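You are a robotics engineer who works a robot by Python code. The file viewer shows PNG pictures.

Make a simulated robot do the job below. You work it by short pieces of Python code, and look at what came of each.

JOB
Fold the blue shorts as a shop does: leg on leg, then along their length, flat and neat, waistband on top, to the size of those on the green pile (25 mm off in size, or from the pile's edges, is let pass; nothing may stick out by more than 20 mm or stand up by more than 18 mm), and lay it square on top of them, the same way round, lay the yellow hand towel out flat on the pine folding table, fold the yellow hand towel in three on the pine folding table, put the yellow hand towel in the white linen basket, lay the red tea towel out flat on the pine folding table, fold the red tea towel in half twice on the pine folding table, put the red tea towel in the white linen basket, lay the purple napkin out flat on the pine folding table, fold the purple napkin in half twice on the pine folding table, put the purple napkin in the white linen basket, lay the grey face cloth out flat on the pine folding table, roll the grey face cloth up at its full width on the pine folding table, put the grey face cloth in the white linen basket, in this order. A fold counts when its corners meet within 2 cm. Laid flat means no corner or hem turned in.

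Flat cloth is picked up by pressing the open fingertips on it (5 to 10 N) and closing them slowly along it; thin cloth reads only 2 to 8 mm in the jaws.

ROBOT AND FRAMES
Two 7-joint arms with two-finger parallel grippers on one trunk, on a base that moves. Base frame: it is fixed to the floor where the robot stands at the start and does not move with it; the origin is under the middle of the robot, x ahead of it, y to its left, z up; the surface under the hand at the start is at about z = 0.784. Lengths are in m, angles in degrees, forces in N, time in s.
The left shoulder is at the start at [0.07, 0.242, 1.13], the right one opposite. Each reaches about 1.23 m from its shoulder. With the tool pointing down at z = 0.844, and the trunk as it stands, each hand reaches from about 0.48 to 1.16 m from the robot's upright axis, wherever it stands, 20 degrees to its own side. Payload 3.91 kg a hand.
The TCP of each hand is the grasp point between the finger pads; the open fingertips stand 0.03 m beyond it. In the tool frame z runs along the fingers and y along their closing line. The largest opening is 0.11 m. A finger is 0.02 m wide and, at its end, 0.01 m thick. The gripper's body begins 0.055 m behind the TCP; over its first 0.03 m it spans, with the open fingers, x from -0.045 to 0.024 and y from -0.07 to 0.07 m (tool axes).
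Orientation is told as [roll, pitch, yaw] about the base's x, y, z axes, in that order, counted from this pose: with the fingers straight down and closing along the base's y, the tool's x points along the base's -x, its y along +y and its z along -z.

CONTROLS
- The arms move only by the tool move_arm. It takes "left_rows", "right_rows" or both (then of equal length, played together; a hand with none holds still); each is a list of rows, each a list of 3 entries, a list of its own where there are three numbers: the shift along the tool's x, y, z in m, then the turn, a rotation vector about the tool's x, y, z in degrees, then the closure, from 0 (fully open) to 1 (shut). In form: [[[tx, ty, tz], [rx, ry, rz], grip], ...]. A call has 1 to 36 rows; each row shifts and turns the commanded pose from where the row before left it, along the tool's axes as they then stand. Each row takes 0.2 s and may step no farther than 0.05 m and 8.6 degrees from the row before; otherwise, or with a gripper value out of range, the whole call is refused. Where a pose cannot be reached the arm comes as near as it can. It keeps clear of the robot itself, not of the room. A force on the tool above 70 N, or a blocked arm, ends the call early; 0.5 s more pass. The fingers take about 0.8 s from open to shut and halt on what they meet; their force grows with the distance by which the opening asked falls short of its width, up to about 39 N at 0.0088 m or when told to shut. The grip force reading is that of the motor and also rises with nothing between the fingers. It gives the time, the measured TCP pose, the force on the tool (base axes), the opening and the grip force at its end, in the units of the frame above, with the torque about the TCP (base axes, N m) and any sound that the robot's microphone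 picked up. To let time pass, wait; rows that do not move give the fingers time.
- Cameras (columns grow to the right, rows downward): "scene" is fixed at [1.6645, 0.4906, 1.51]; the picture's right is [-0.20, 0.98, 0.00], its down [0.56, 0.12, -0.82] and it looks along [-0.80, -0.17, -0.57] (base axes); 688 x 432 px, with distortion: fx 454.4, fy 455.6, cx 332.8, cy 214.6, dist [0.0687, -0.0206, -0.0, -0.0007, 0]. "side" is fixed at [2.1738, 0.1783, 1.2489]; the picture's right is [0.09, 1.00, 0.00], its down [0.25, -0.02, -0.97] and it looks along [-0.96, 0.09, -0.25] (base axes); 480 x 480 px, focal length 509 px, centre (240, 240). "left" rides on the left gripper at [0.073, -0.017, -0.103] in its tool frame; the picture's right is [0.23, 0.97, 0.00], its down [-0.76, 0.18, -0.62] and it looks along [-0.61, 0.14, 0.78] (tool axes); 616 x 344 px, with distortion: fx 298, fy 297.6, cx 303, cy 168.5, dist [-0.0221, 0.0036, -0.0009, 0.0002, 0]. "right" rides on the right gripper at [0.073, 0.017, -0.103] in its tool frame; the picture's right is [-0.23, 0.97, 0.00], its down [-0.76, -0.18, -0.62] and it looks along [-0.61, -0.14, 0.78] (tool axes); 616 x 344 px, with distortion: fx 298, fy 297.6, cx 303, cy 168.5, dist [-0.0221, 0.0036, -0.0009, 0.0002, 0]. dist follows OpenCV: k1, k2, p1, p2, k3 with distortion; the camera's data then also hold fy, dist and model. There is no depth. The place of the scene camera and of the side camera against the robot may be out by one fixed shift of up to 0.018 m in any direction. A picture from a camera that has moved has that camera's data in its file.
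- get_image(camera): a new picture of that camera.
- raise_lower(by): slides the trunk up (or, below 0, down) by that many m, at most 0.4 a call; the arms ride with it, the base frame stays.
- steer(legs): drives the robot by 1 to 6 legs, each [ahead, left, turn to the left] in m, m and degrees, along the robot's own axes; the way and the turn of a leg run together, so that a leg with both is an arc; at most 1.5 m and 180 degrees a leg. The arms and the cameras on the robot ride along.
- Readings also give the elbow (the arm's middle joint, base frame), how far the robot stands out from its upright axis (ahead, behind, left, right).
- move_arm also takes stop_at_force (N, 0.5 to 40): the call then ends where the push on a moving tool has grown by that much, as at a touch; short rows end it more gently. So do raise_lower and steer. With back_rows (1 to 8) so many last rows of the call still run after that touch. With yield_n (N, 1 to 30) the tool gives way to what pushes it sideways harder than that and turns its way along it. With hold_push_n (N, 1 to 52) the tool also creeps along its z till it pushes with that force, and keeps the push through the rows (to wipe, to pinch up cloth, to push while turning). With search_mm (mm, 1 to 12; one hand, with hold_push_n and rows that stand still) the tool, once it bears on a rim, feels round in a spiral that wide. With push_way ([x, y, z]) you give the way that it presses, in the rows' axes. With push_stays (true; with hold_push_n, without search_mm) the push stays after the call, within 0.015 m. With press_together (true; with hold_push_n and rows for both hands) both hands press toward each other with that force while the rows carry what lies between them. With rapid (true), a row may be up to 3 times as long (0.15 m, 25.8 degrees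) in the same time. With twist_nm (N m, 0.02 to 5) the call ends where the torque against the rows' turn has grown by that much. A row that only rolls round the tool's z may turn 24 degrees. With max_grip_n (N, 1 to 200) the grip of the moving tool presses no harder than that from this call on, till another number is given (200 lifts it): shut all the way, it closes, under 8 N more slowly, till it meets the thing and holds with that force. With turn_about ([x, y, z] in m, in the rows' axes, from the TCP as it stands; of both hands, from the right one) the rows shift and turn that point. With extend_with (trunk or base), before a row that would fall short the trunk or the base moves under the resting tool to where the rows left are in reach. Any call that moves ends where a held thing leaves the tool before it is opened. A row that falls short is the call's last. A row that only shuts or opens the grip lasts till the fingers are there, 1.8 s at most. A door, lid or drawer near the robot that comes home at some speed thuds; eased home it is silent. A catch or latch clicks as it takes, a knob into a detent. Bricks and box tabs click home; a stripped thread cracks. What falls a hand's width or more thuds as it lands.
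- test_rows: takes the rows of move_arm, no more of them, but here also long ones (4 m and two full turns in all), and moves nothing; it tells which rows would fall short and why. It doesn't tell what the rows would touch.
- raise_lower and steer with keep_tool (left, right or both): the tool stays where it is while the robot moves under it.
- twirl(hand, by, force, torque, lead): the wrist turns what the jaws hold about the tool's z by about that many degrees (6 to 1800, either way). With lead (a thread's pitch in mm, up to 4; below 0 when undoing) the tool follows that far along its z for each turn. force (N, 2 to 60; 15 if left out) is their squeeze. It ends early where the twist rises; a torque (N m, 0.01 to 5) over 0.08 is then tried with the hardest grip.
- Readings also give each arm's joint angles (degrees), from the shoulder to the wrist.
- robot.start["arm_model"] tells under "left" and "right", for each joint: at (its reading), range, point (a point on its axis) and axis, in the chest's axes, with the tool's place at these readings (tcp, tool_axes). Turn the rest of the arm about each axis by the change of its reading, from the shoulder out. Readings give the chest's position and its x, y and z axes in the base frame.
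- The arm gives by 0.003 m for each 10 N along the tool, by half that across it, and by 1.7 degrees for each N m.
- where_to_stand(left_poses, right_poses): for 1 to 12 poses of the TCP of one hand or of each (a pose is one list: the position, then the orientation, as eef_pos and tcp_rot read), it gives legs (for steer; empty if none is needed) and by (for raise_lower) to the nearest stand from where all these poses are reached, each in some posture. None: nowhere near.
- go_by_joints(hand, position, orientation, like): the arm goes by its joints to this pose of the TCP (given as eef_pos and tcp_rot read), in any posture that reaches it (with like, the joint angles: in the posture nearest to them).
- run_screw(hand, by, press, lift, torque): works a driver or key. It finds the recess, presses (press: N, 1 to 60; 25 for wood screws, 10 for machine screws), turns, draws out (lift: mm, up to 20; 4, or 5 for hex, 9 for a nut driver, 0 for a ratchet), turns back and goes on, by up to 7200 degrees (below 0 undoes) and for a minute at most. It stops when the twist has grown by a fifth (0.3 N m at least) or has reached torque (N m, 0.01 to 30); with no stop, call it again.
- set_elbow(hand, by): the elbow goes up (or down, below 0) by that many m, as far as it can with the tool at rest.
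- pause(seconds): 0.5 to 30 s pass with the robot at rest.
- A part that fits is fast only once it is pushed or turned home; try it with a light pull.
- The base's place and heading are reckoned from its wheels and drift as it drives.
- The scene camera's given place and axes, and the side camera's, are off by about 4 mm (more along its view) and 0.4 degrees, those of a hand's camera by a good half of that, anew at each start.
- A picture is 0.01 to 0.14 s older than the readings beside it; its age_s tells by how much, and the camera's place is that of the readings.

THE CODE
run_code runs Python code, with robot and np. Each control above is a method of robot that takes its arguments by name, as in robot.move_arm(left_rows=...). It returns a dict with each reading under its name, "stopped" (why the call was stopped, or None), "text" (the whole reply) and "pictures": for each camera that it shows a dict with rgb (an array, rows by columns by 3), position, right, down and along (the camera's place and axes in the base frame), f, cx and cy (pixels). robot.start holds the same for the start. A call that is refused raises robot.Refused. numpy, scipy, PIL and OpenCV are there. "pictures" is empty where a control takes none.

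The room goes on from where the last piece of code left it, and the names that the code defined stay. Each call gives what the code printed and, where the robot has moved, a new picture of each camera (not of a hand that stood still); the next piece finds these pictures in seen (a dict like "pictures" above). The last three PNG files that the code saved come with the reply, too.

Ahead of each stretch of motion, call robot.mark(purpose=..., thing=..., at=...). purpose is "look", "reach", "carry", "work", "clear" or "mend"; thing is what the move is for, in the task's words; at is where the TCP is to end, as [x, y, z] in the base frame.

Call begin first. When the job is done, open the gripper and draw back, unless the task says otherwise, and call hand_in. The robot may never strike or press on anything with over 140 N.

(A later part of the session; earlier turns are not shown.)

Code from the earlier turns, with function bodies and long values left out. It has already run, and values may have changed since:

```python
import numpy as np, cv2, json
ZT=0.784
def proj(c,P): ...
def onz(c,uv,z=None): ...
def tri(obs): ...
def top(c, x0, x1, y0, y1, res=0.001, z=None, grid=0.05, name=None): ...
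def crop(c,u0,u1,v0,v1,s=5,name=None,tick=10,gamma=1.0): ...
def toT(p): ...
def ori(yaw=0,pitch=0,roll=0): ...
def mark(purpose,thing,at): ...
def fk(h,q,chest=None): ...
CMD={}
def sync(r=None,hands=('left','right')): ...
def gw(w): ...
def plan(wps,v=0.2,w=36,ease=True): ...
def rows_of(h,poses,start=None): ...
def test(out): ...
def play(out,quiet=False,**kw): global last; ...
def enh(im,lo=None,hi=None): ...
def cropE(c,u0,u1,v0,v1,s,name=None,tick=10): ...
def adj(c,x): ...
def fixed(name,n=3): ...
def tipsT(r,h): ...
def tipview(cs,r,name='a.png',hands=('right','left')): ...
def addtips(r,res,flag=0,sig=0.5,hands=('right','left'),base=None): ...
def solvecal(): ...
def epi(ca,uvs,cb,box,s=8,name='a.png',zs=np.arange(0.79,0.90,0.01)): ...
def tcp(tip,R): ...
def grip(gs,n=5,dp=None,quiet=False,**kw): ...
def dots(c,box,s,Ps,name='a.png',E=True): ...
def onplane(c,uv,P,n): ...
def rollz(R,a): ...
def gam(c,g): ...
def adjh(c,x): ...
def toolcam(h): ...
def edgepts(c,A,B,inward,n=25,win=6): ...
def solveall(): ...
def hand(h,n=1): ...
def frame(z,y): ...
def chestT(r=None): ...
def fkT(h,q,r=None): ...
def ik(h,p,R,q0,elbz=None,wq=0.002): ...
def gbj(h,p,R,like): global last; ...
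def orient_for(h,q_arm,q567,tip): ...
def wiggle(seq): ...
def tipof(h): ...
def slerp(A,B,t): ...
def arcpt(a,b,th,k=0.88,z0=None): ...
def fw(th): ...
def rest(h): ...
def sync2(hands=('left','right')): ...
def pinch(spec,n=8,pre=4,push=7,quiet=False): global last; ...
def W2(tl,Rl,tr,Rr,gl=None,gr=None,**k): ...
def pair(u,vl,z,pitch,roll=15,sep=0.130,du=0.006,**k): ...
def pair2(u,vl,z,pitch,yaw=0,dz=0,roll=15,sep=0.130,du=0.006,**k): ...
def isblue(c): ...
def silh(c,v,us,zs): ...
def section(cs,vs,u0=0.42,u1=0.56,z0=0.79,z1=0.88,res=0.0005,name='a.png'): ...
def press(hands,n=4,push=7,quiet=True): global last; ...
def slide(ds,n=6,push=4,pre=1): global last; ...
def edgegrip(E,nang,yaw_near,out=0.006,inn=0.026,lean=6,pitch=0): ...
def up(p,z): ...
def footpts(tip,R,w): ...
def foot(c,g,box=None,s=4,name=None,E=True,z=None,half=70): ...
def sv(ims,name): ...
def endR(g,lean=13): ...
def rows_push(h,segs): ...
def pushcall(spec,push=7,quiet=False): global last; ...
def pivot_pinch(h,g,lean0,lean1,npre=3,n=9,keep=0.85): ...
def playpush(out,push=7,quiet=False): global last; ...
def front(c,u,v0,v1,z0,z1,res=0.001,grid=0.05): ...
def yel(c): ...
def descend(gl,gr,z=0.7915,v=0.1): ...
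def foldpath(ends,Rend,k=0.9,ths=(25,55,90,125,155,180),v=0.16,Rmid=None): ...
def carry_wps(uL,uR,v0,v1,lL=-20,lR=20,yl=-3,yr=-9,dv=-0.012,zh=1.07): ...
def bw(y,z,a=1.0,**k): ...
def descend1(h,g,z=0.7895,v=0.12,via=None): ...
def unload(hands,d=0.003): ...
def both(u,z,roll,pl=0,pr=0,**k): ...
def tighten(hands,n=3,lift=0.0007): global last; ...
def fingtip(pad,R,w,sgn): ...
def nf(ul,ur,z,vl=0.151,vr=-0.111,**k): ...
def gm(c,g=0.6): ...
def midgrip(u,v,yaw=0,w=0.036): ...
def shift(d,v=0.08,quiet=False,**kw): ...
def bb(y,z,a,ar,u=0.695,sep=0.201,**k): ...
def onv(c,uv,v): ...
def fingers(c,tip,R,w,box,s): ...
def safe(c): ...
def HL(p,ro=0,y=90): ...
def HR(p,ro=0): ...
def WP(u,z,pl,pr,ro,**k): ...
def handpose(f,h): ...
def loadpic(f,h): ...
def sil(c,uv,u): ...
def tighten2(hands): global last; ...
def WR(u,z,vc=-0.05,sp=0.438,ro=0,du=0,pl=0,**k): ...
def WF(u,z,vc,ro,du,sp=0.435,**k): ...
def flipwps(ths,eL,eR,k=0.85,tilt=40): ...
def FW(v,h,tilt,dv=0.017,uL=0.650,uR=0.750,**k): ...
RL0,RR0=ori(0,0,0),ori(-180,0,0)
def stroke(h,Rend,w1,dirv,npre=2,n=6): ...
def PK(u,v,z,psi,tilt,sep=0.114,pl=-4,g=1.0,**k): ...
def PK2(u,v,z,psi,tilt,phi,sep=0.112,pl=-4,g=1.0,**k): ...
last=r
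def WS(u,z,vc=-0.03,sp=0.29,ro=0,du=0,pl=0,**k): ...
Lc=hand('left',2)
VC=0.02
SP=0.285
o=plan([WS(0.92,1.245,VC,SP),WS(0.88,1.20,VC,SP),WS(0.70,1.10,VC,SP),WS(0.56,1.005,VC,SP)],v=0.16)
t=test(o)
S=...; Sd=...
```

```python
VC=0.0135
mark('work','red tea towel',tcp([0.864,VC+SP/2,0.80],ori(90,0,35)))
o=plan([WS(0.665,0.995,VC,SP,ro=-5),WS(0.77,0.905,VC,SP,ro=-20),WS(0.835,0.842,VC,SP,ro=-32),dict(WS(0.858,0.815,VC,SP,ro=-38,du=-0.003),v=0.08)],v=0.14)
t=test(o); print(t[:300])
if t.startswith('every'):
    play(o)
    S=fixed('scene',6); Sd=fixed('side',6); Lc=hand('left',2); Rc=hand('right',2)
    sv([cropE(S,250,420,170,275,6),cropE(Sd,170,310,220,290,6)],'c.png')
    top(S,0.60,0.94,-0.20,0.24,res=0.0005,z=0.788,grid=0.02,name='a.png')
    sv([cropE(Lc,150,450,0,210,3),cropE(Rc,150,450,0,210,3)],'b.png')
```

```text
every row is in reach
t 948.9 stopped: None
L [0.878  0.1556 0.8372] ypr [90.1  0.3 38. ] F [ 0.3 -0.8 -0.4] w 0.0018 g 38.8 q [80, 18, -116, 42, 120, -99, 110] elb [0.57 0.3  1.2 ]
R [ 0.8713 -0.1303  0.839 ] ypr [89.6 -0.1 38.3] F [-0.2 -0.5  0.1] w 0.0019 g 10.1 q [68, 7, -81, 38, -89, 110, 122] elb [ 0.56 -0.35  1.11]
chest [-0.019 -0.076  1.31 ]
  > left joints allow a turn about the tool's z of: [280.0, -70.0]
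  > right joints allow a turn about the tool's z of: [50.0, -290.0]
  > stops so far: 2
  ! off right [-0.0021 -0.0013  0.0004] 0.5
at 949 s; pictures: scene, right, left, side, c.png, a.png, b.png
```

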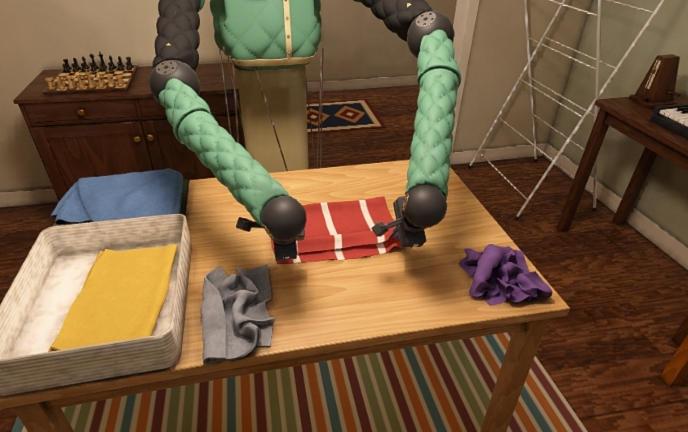

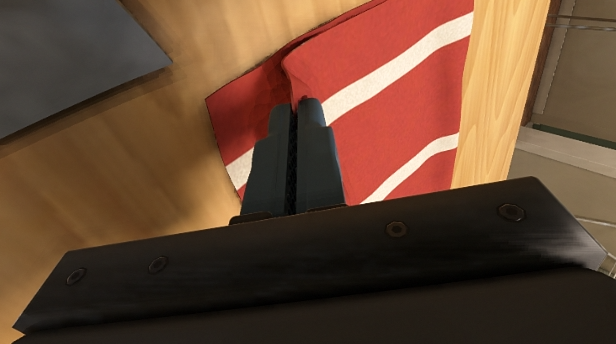

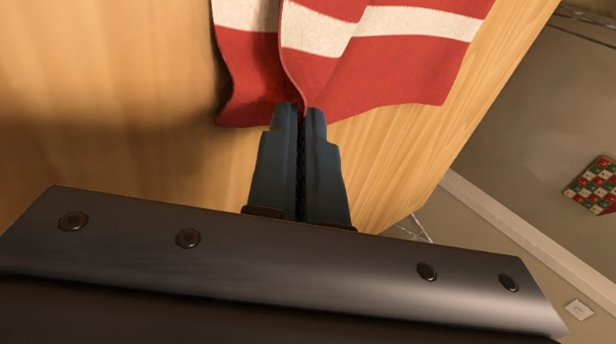

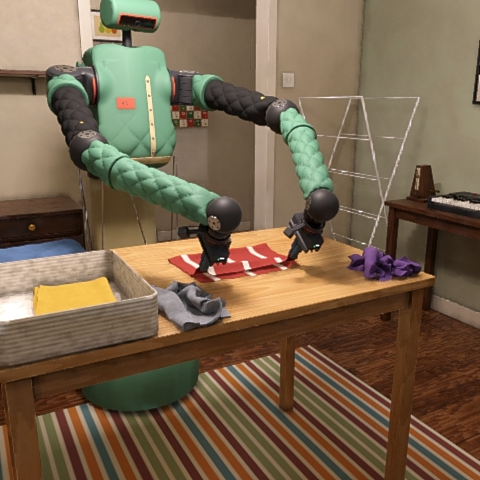

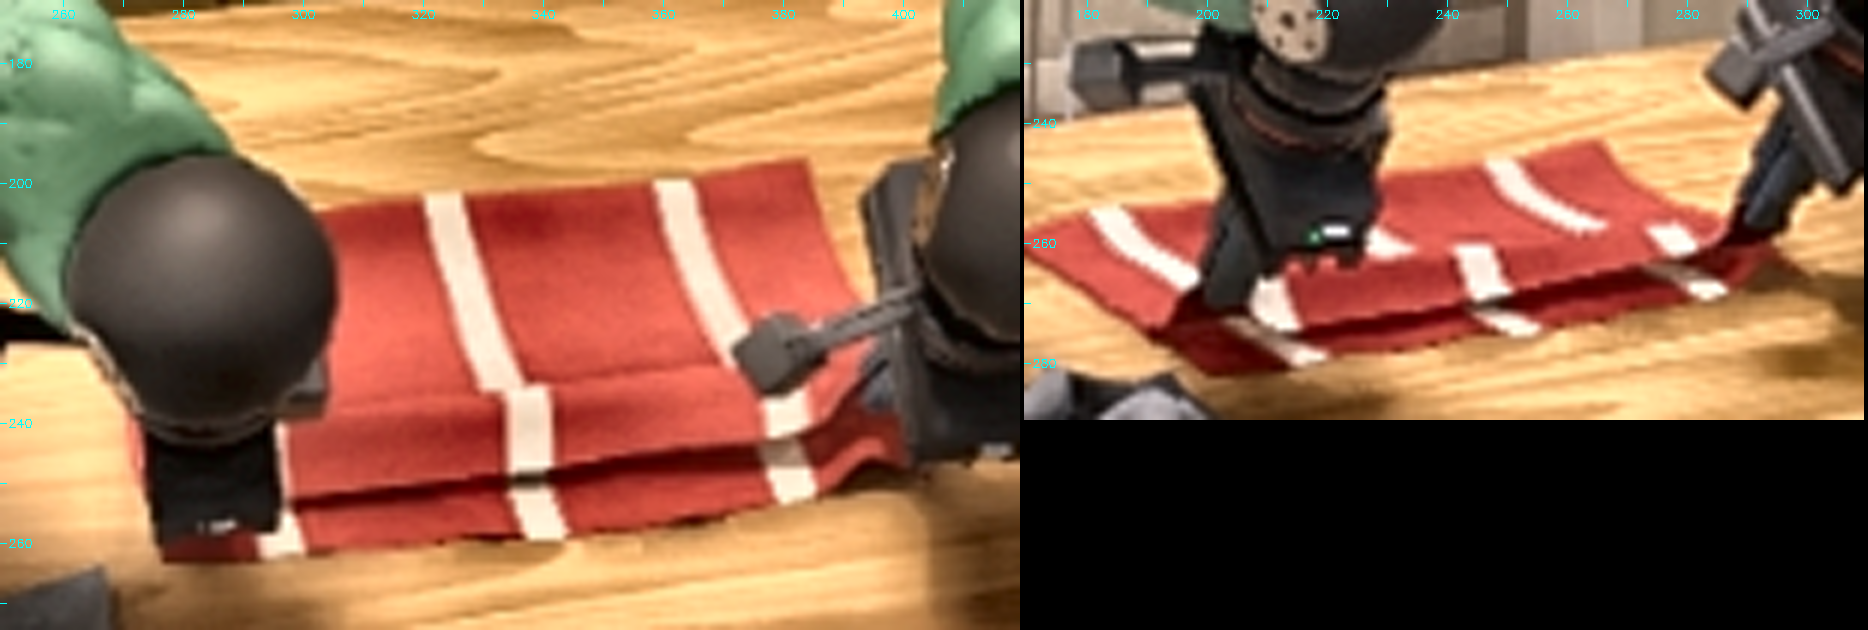

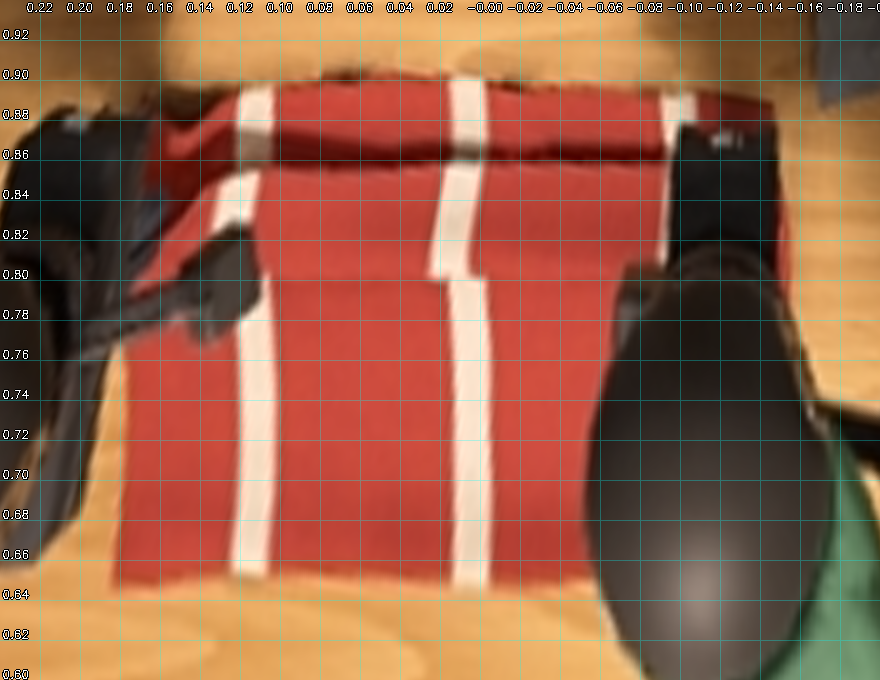

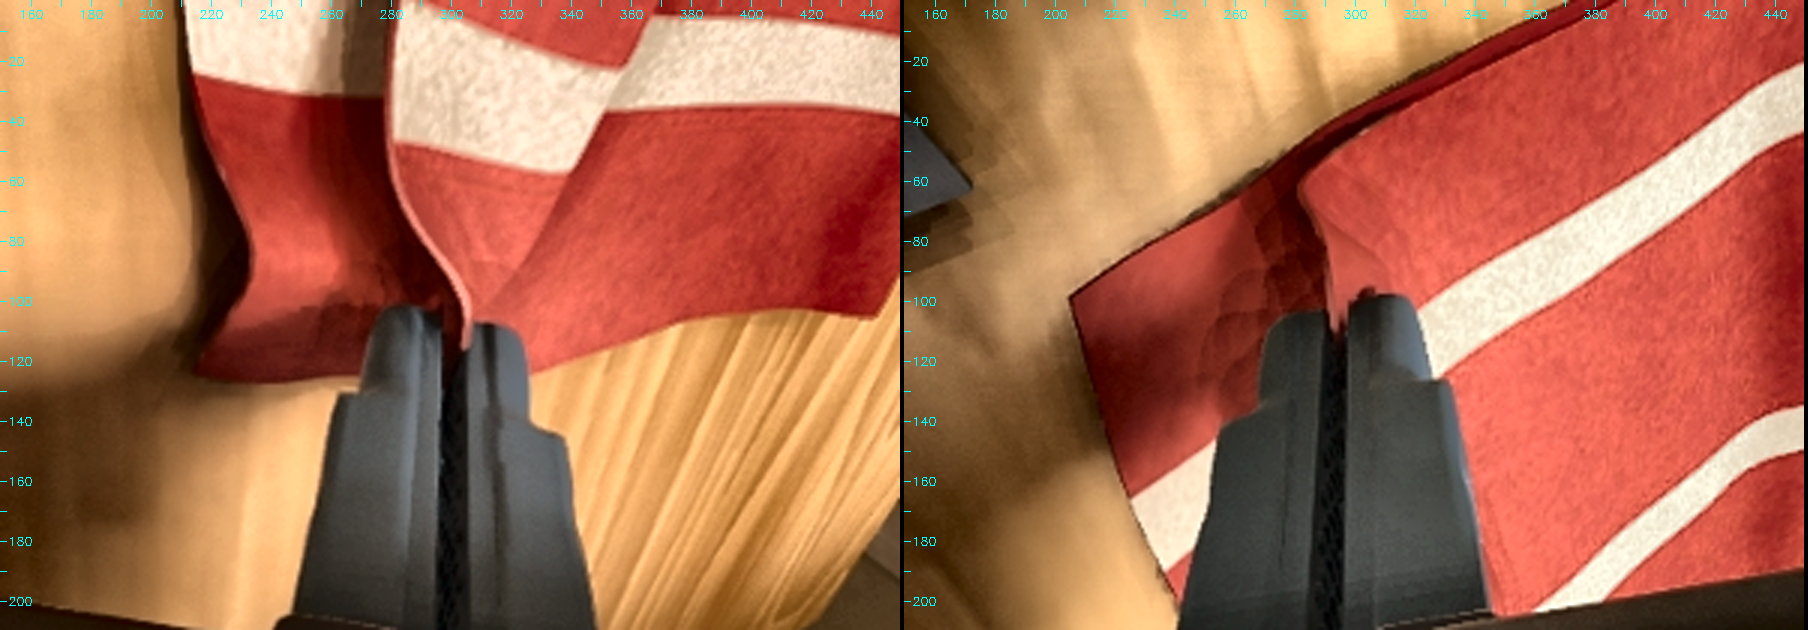

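```python
print(onz(Lc,np.array([[214,124]]),0.785),onz(Rc,np.array([[205,99]]),0.785),tri([(S,(384,195.5)),(Sd,(266,243))]))
sync2()
RLa,RRa=ori(90,0,40),ori(-270,0,40)
tL=np.array([0.870,0.156,ZT+0.016]); tR=np.array([0.867,-0.130,ZT+0.014])
upv=np.array([-np.cos(np.radians(40)),0,np.sin(np.radians(40))])
w=0.022; d=upv*(w-0.002)/2
mark('clear','red tea towel',tcp(tL+[0.035,0,0.05],ori(90,0,15)))
o=plan([W2(tL,RLa,tR,RRa,1.0,1.0,v=0.04),W2(tL+d,RLa,tR+d,RRa,gw(w),gw(w),n=4),W2(tL+d+[0.03,0,0.001],ori(90,0,32),tR+d+[0.03,0,0.001],ori(-270,0,32),v=0.06),
        W2(tL+d+[0.035,0.0,0.045],ori(85,0,10),tR+d+[0.035,0.005,0.045],ori(-265,0,10),v=0.1)],v=0.08)
t=test(o); print(t[:300])
if t.startswith('every'):
    play(o)
    S=fixed('scene',6); Sd=fixed('side',6); Lc=hand('left',2); Rc=hand('right',2)
    sv([enh(top(Lc,0.62,0.92,0.08,0.22,res=0.0004,z=0.786,grid=0.02)),enh(top(Rc,0.62,0.92,-0.20,-0.06,res=0.0004,z=0.786,grid=0.02))],'b.png')
    sv([cropE(S,250,420,170,275,6),cropE(Sd,160,310,220,290,6)],'c.png')
```

```text
[0.88667821 0.16943011 0.785     ] [ 0.88399153 -0.14872797  0.785     ] (array([0.66271937, 0.18067435, 0.79909844]), [[0.3, 0.3], [-0.3, -0.2]])
every row is in reach
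t 952.4 stopped: None
L [0.9046 0.1539 0.8808] ypr [84.8 -0.1 10. ] F [ 0.2 -0.1 -0.1] w 0.0225 g 0.1 q [89, 26, -120, 64, 109, -72, 118] elb [0.55 0.38 1.28]
R [ 0.9016 -0.1228  0.8799] ypr [95.1  0.2  9.8] F [ 0.2  0.  -0.7] w 0.0219 g 0.1 q [71, 17, -83, 60, -100, 90, 128] elb [ 0.56 -0.44  1.14]
chest [-0.019 -0.076  1.308]
  > left joints allow a turn about the tool's z of: [290.0, -60.0]
  > right joints allow a turn about the tool's z of: [40.0, -300.0]
  > stops so far: 2
  ! off left [ 0.0021 -0.0017 -0.0002] 0.2
  ! off right [0.002  0.0017 0.0009] 0.3
at 952 s; pictures: scene, right, left, side, b.png, c.png
```

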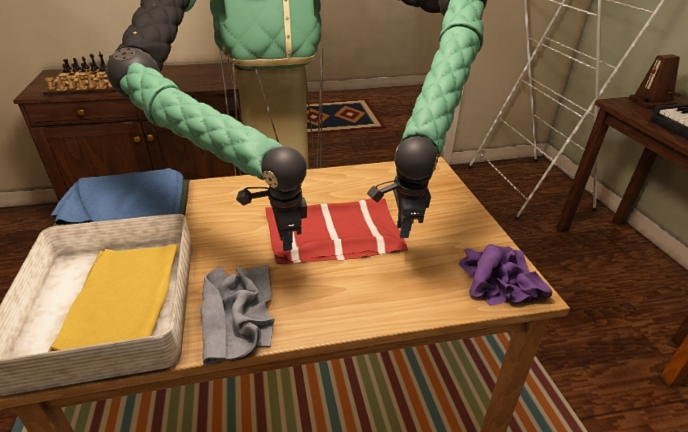

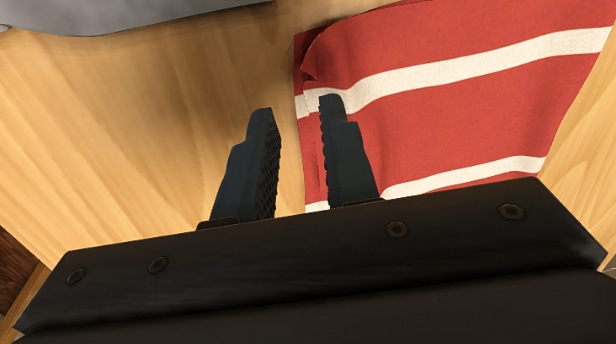

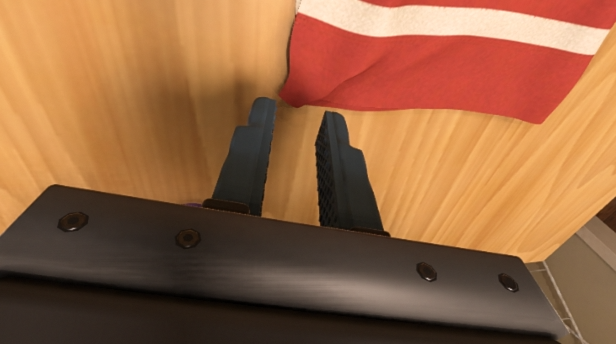

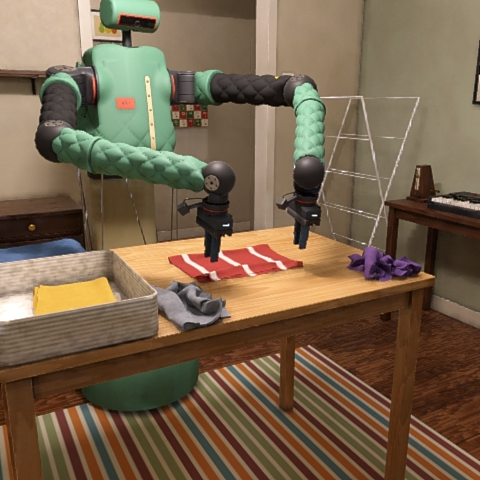

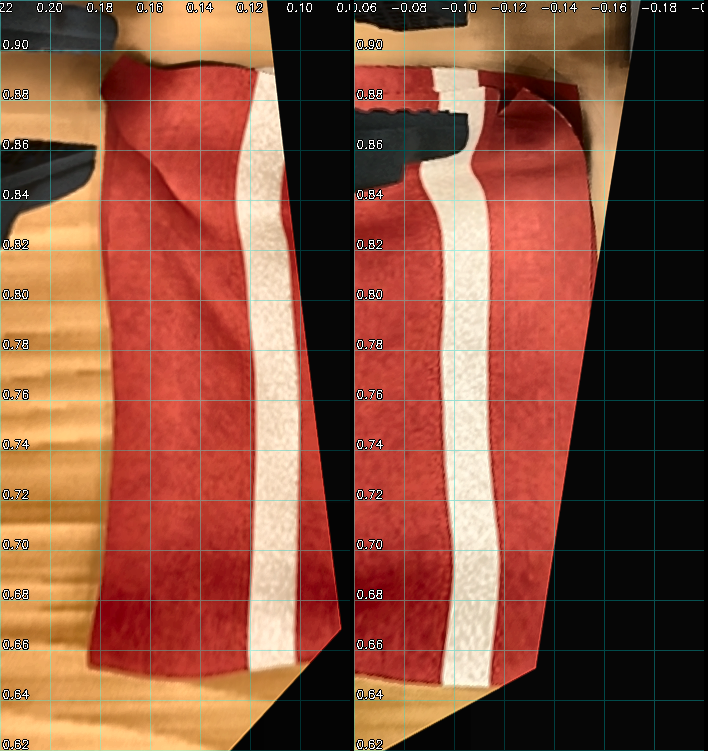

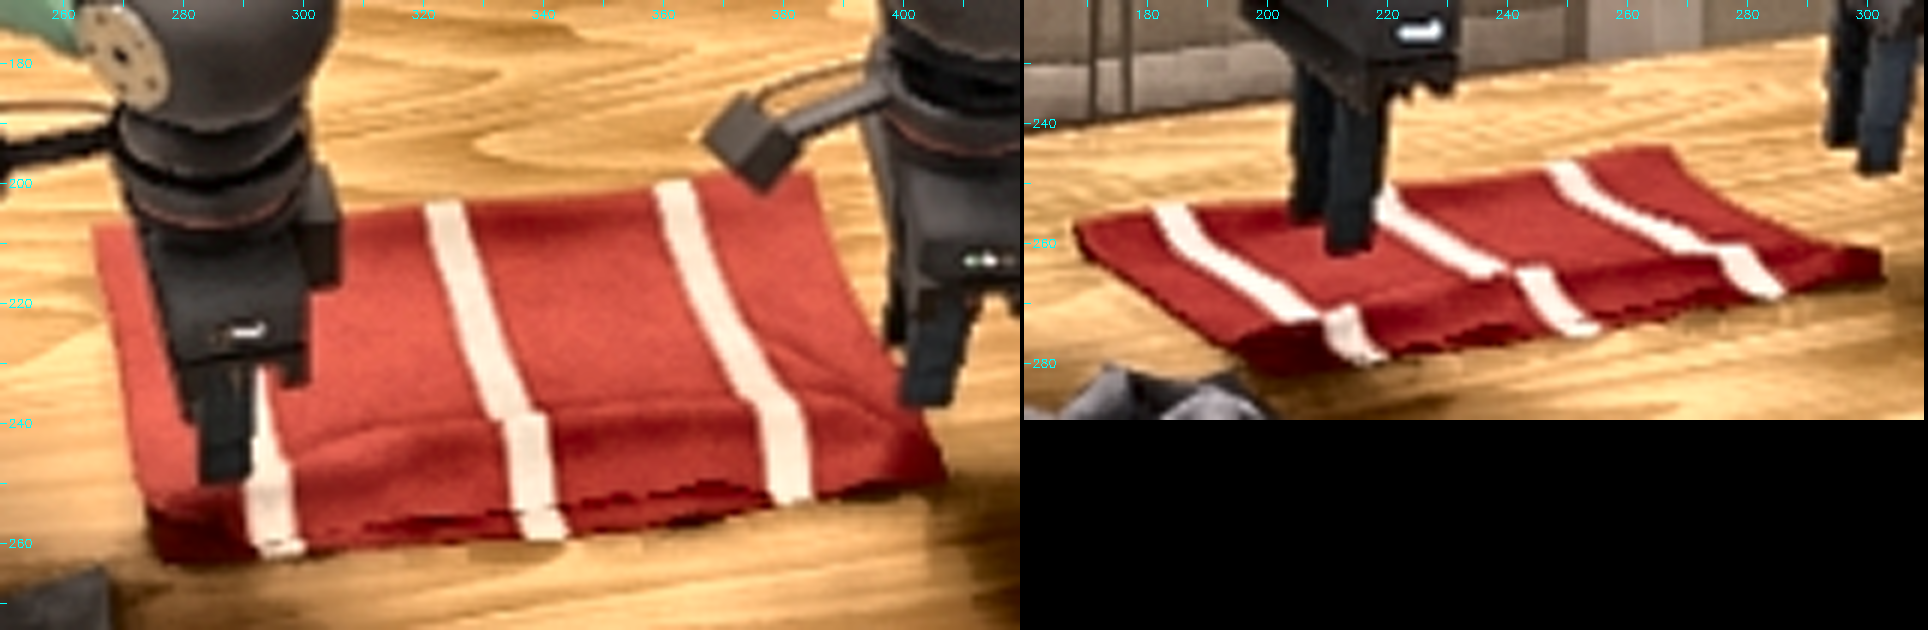

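```python
Rc=hand('right',4); Lc=hand('left',4)
sv([crop(Rc,270,370,10,120,8,gamma=0.6),crop(Lc,260,380,10,125,8,gamma=0.6)],'b.png')
sv([crop(S,262,305,235,275,14,gamma=0.5),crop(Sd,185,225,262,288,14,gamma=0.5)],'c.png')
```

```text
at 952 s; pictures: b.png, c.png
```

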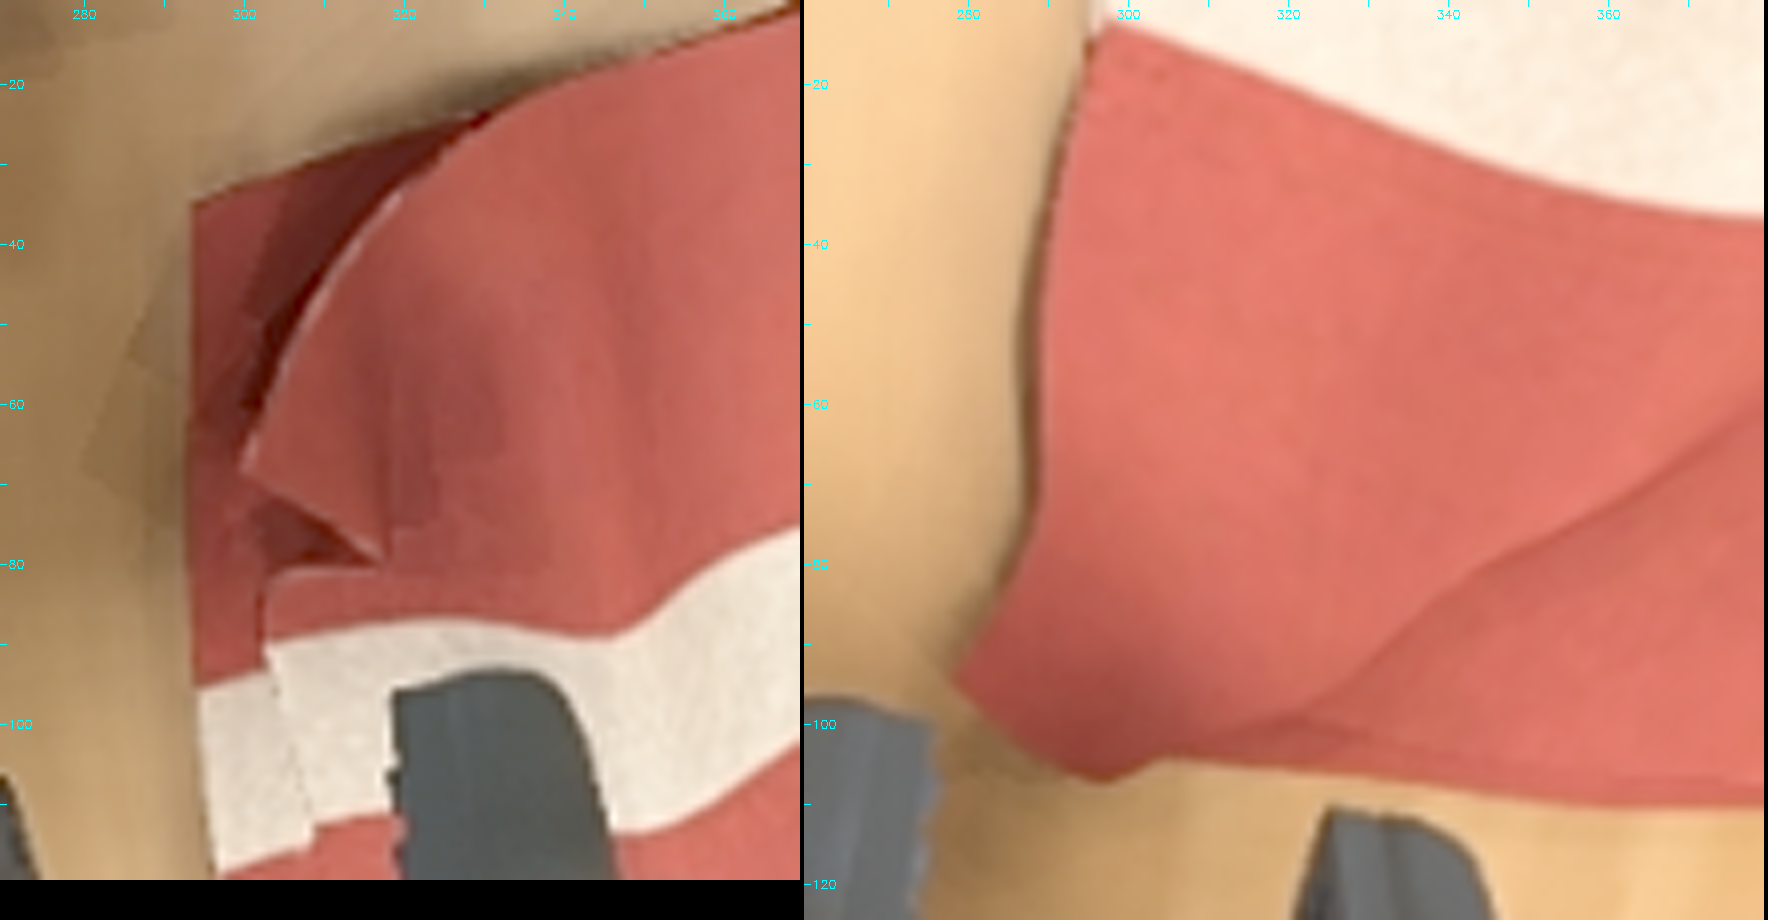

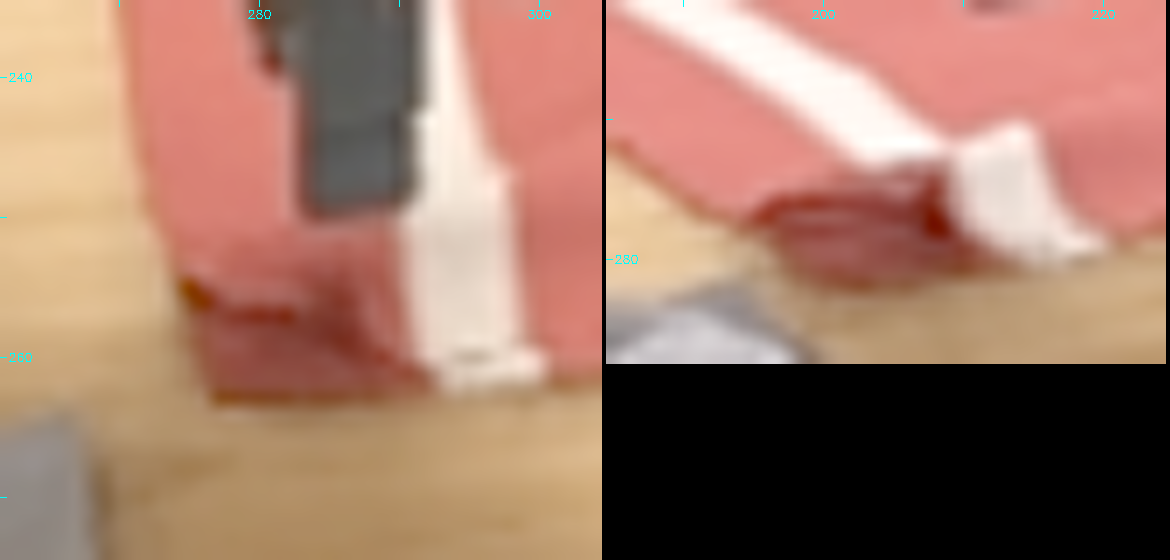

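```python
sync2()
gl=edgegrip((0.684,0.180),90,0,out=0.005,inn=0.034,lean=2.5)
print(gl['yaw'],gl['sg'])
Ri=ori(-180,0,2.8)
mark('work','red tea towel',tcp([0.870,-0.128,0.788],Ri))
o=plan([W2([0.80,0.16,0.86],ori(45,0,0),[0.885,-0.11,0.845],ori(-222,0,4),gw(gl['w']),1.0),
        W2(up(gl['tip'],0.835),gl['R'],[0.870,-0.102,0.815],Ri,None,1.0),W2(up(gl['tip'],0.83),gl['R'],[0.870,-0.102,0.7895],Ri,v=0.05)],v=0.15,w=40)
t=test(o); print(t[:200]); play(o,quiet=True)
press(['right'],n=3,push=6)
r=playpush({'right':stroke('right',Ri,0.052,[0,-1,0],npre=0,n=8)},push=6)
sync2()
Rc=hand('right',3); Lc=hand('left',3)
sv([crop(Rc,200,440,20,170,4,gamma=0.7),enh(top(Lc,0.63,0.78,0.11,0.22,res=0.00025,z=0.79,grid=0.02))],'b.png')
```

```text
0 -1
every row is in reach
  ! off left [0.0017 0.002  0.0012] 0.5
[('right', array([ 0.8683, -0.1012,  0.7886]), array([-0.6,  1.2,  4.9]))]
t 959.2 stopped: None
L [0.6856 0.169  0.8613] ypr [-0.1 -0.4 -2.3] F [-0.3  0.4  0.3] w 0.0383 g 0.1 q [93, 46, -123, 106, 84, -58, 60] elb [0.45 0.53 1.3 ]
R [ 0.8698 -0.1256  0.8175] ypr [-179.9   -0.4    2.5] F [0.2 1.5 6. ] w 0.0519 g 0.4 q [70, 20, -91, 70, -106, 78, 51] elb [ 0.54 -0.47  1.13]
chest [-0.022 -0.076  1.306]
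  > right joints allow a turn about the tool's z of: [120.0, -220.0]
  > stops so far: 2
right tip [ 0.8696 -0.1269  0.7875]
at 959 s; pictures: scene, right, left, side, b.png
```

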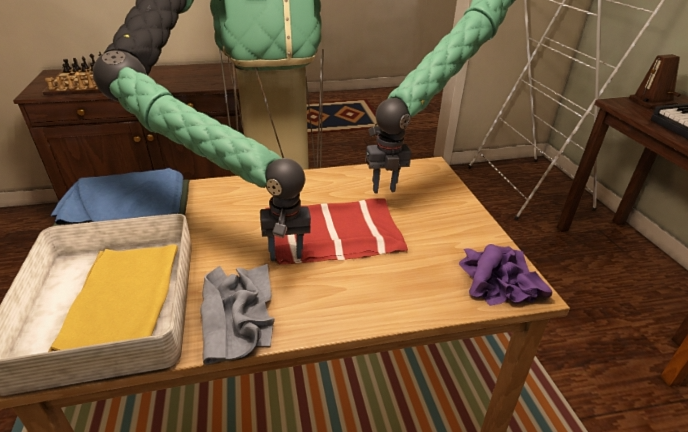

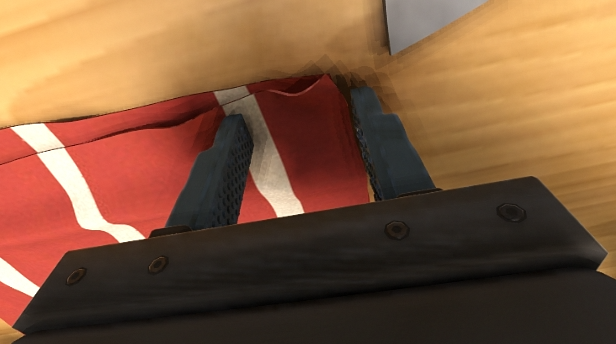

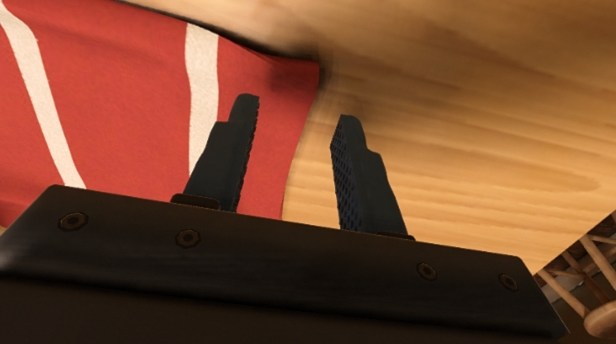

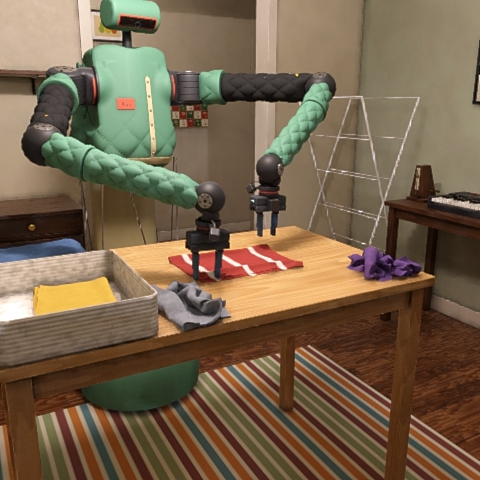

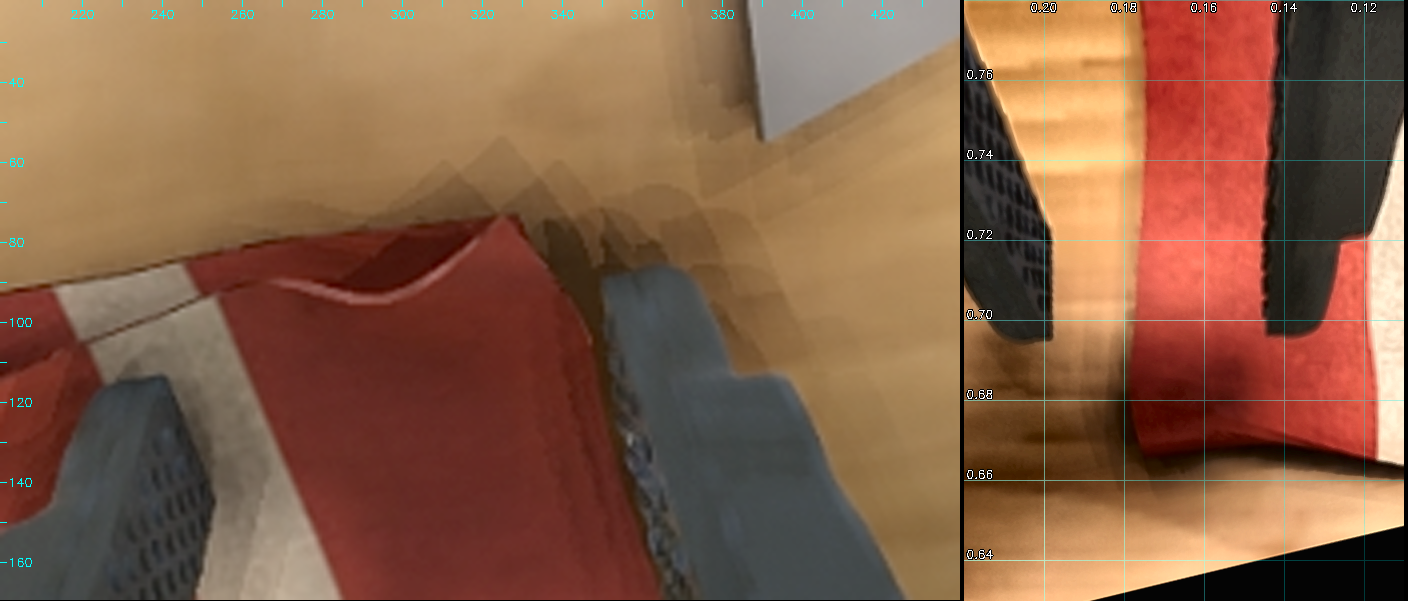

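```python
gl=edgegrip((0.684,0.177),90,0,out=0.005,inn=0.034,lean=2.5)
gr=edgegrip((0.862,0.178),90,-180,out=0.004,inn=0.035,lean=2.0)
tr=tipof('right')
mark('reach','red tea towel',tcp(up(gr['tip'],0.787),gr['R']))
o=plan([{'right':(tcp(up(tr,0.812),Ri),Ri,None),'v':0.08},{'right':(tcp([0.866,0.0,0.845],RR0),RR0,gw(gr['w']))},{'right':(tcp(up(gr['tip'],0.825),gr['R']),gr['R'],None)}],v=0.2)
t=test(o); print(t[:200]); play(o)
Rc=hand('right',3); S=fixed('scene',5); Sd=fixed('side',5)
sv([crop(Rc,200,440,20,200,4,gamma=0.7),enh(top(Rc,0.78,0.92,0.11,0.22,res=0.0002,z=0.787,grid=0.02))],'b.png')
```

```text
every row is in reach
t 961.7 stopped: None
L [0.6871 0.1684 0.8617] ypr [-0.2 -0.4 -2.2] F [-0.5 -0.4 -0.4] w 0.0383 g 0.1 q [93, 46, -123, 106, 84, -58, 61] elb [0.45 0.53 1.3 ]
R [0.8617 0.1601 0.8497] ypr [179.5   0.    2.2] F [ 0.9  0.1 -1. ] w 0.0398 g 0.1 q [72, -7, -91, 47, -106, 81, 56] elb [ 0.56 -0.22  1.14]
chest [-0.02  -0.073  1.306]
  > right joints allow a turn about the tool's z of: [120.0, -230.0]
  > stops so far: 2
  ! off right [-0.0003 -0.0034 -0.0053] 0.5
at 962 s; pictures: scene, right, side, b.png
```

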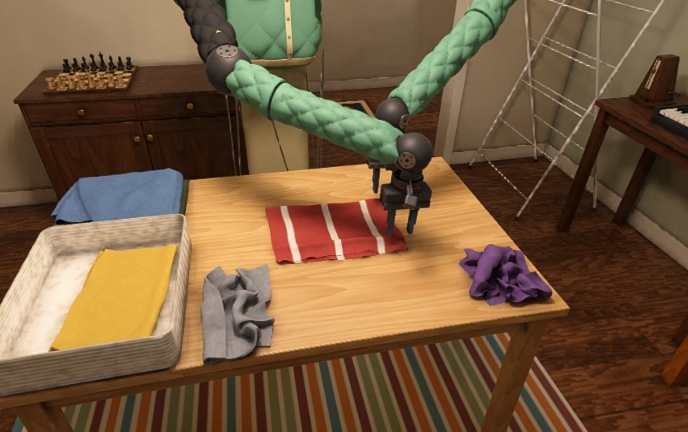

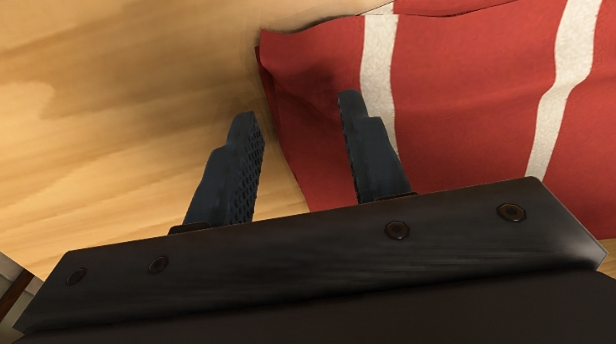

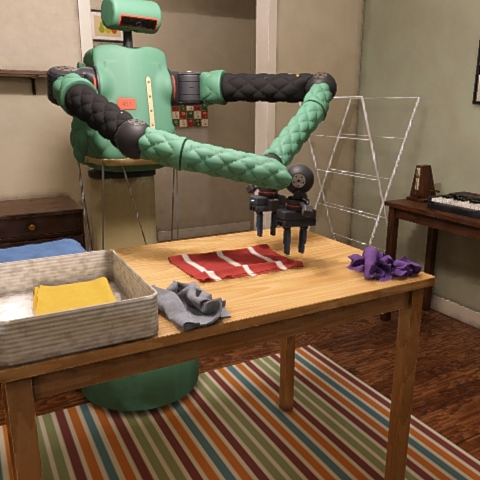

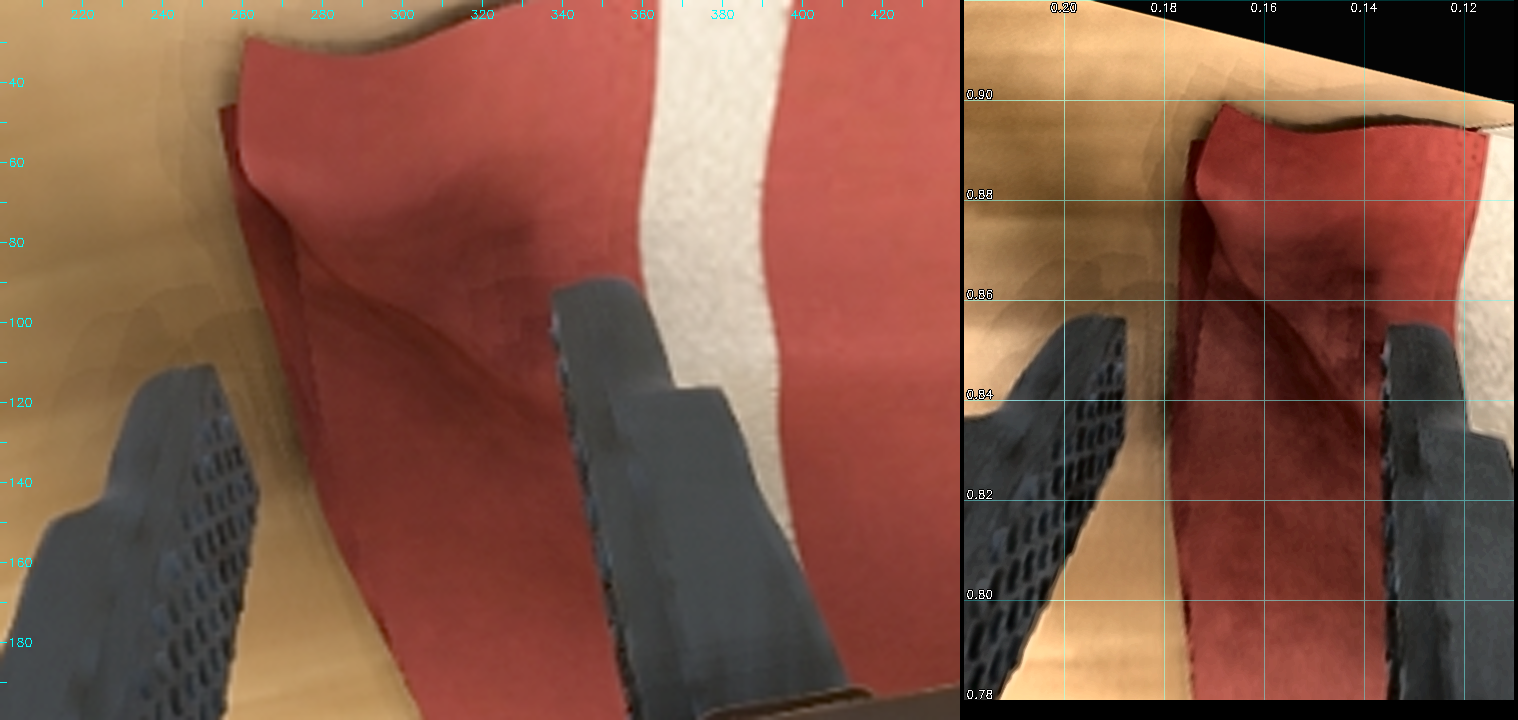

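```python
sync2()
gr=edgegrip((0.862,0.1775),90,-180,out=0.004,inn=0.035,lean=1.8)
o=descend(gl,gr,z=0.789); play(o,quiet=True)
press(['left','right'],n=4,push=12)
def share(h,n):
    F=toT(last[h+'_ft_force']); T=toT(last[h+'_ft_torque']); z=np.array([0,0,1.]); t=np.cross(n,z); d=CMD[h][1][:,2]*0.03
    return (T-np.cross(d,F))@t/F[2]   # offset of the load along n from the tip centre
print([round(share(h,np.array([0,1.,0])),4) for h in('left','right')])
Rc=hand('right',3); Lc=hand('left',3)
sv([crop(Lc,200,420,20,200,4,gamma=0.7),crop(Rc,200,420,20,200,4,gamma=0.7)],'b.png')
```

```text
[('left', array([0.6833, 0.1621, 0.7848]), array([-3.4, -1.4, 14.1])), ('right', array([0.8627, 0.165 , 0.7855]), array([ 1.1,  1.4, 12.9]))]
[np.float64(0.0189), np.float64(-0.0223)]
at 964 s; pictures: scene, right, left, side, b.png
```

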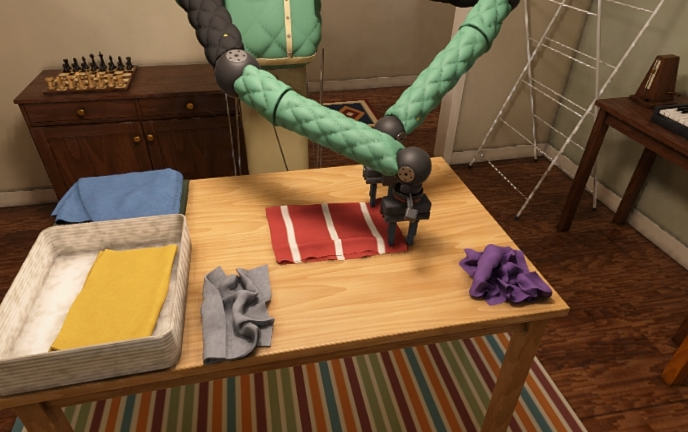

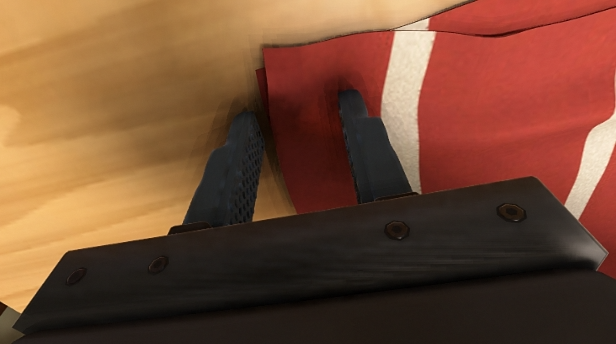

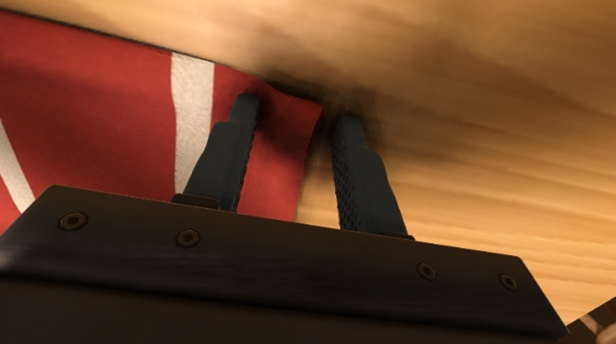

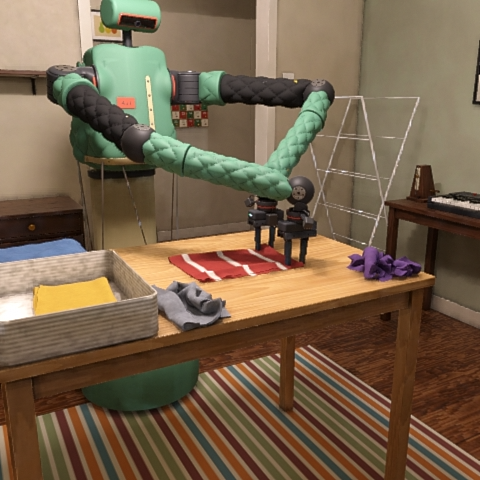

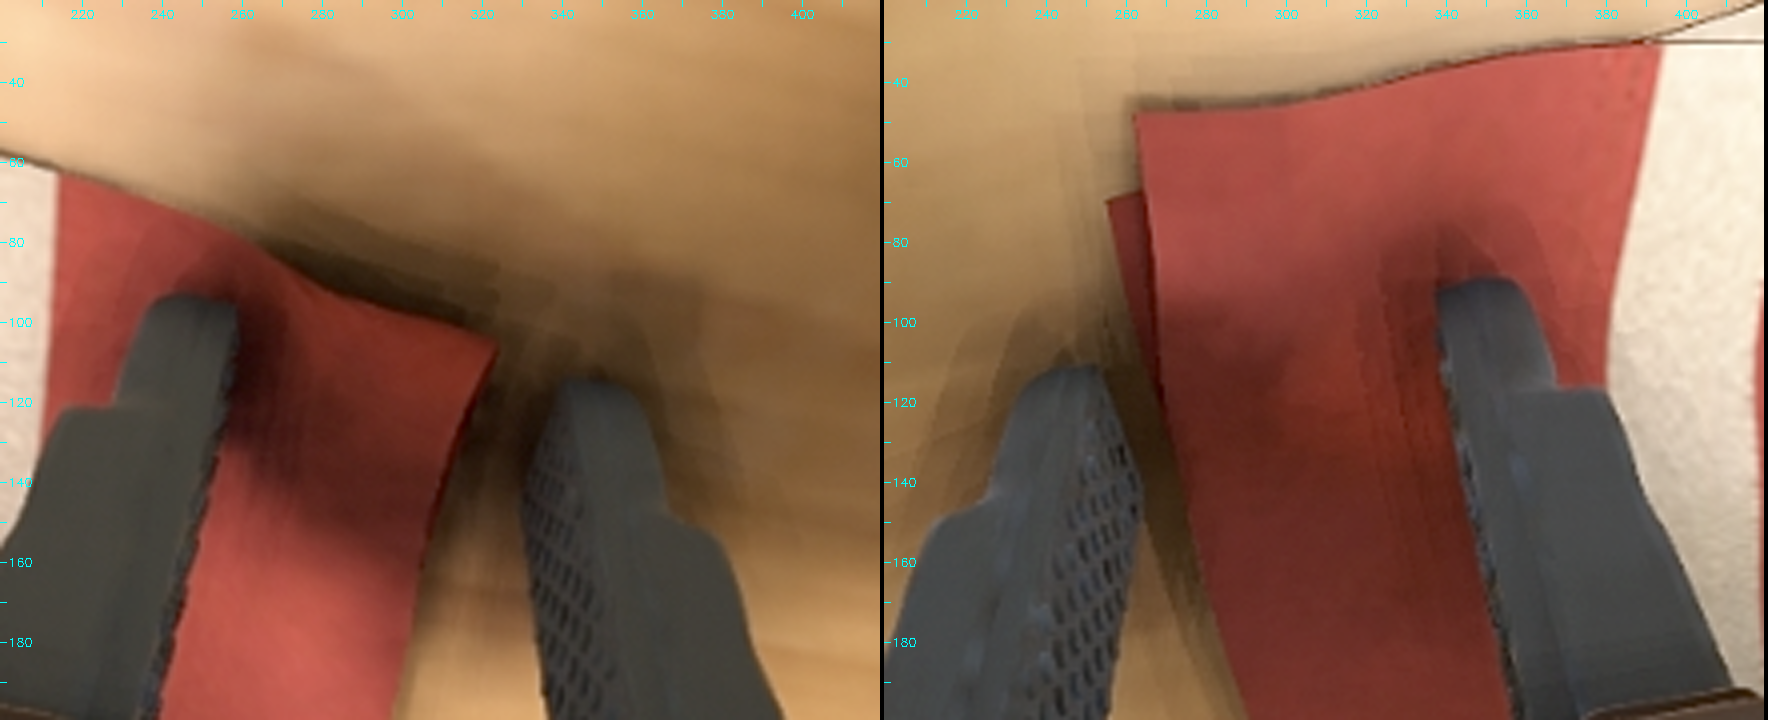

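```python
mark('work','red tea towel',tcp(up(gr['tip'],0.787),gr['R']))
pl=pivot_pinch('left',gl,1.9,2.2,npre=1,n=10,keep=0.9); pr=pivot_pinch('right',gr,2.1,3.0,npre=1,n=10,keep=0.9)
r=playpush({'left':pl,'right':pr},push=10)
Rc=hand('right',3); Lc=hand('left',3)
sv([crop(Lc,200,420,20,200,4,gamma=0.7),crop(Rc,200,420,20,200,4,gamma=0.7)],'b.png')
```

```text
t 967.2 stopped: None
L [0.6851 0.1476 0.8165] ypr [ 0.3  0.1 -2.4] F [-0.2  1.9 11.4] w 0.0034 g 39.2 q [88, 43, -122, 103, 81, -56, 63] elb [0.47 0.51 1.27]
R [0.8621 0.15   0.8162] ypr [-1.799e+02 -1.000e-01  2.800e+00] F [-2.5  1.5  9.2] w 0.0103 g 36.4 q [70, -7, -92, 44, -106, 79, 54] elb [ 0.55 -0.22  1.12]
chest [-0.022 -0.072  1.309]
  > left joints allow a turn about the tool's z of: [230.0, -110.0]
  > right joints allow a turn about the tool's z of: [120.0, -220.0]
  > stops so far: 2
left tip [0.6851 0.1464 0.7865]
right tip [0.8621 0.1485 0.7862]
at 967 s; pictures: scene, right, left, side, b.png
```

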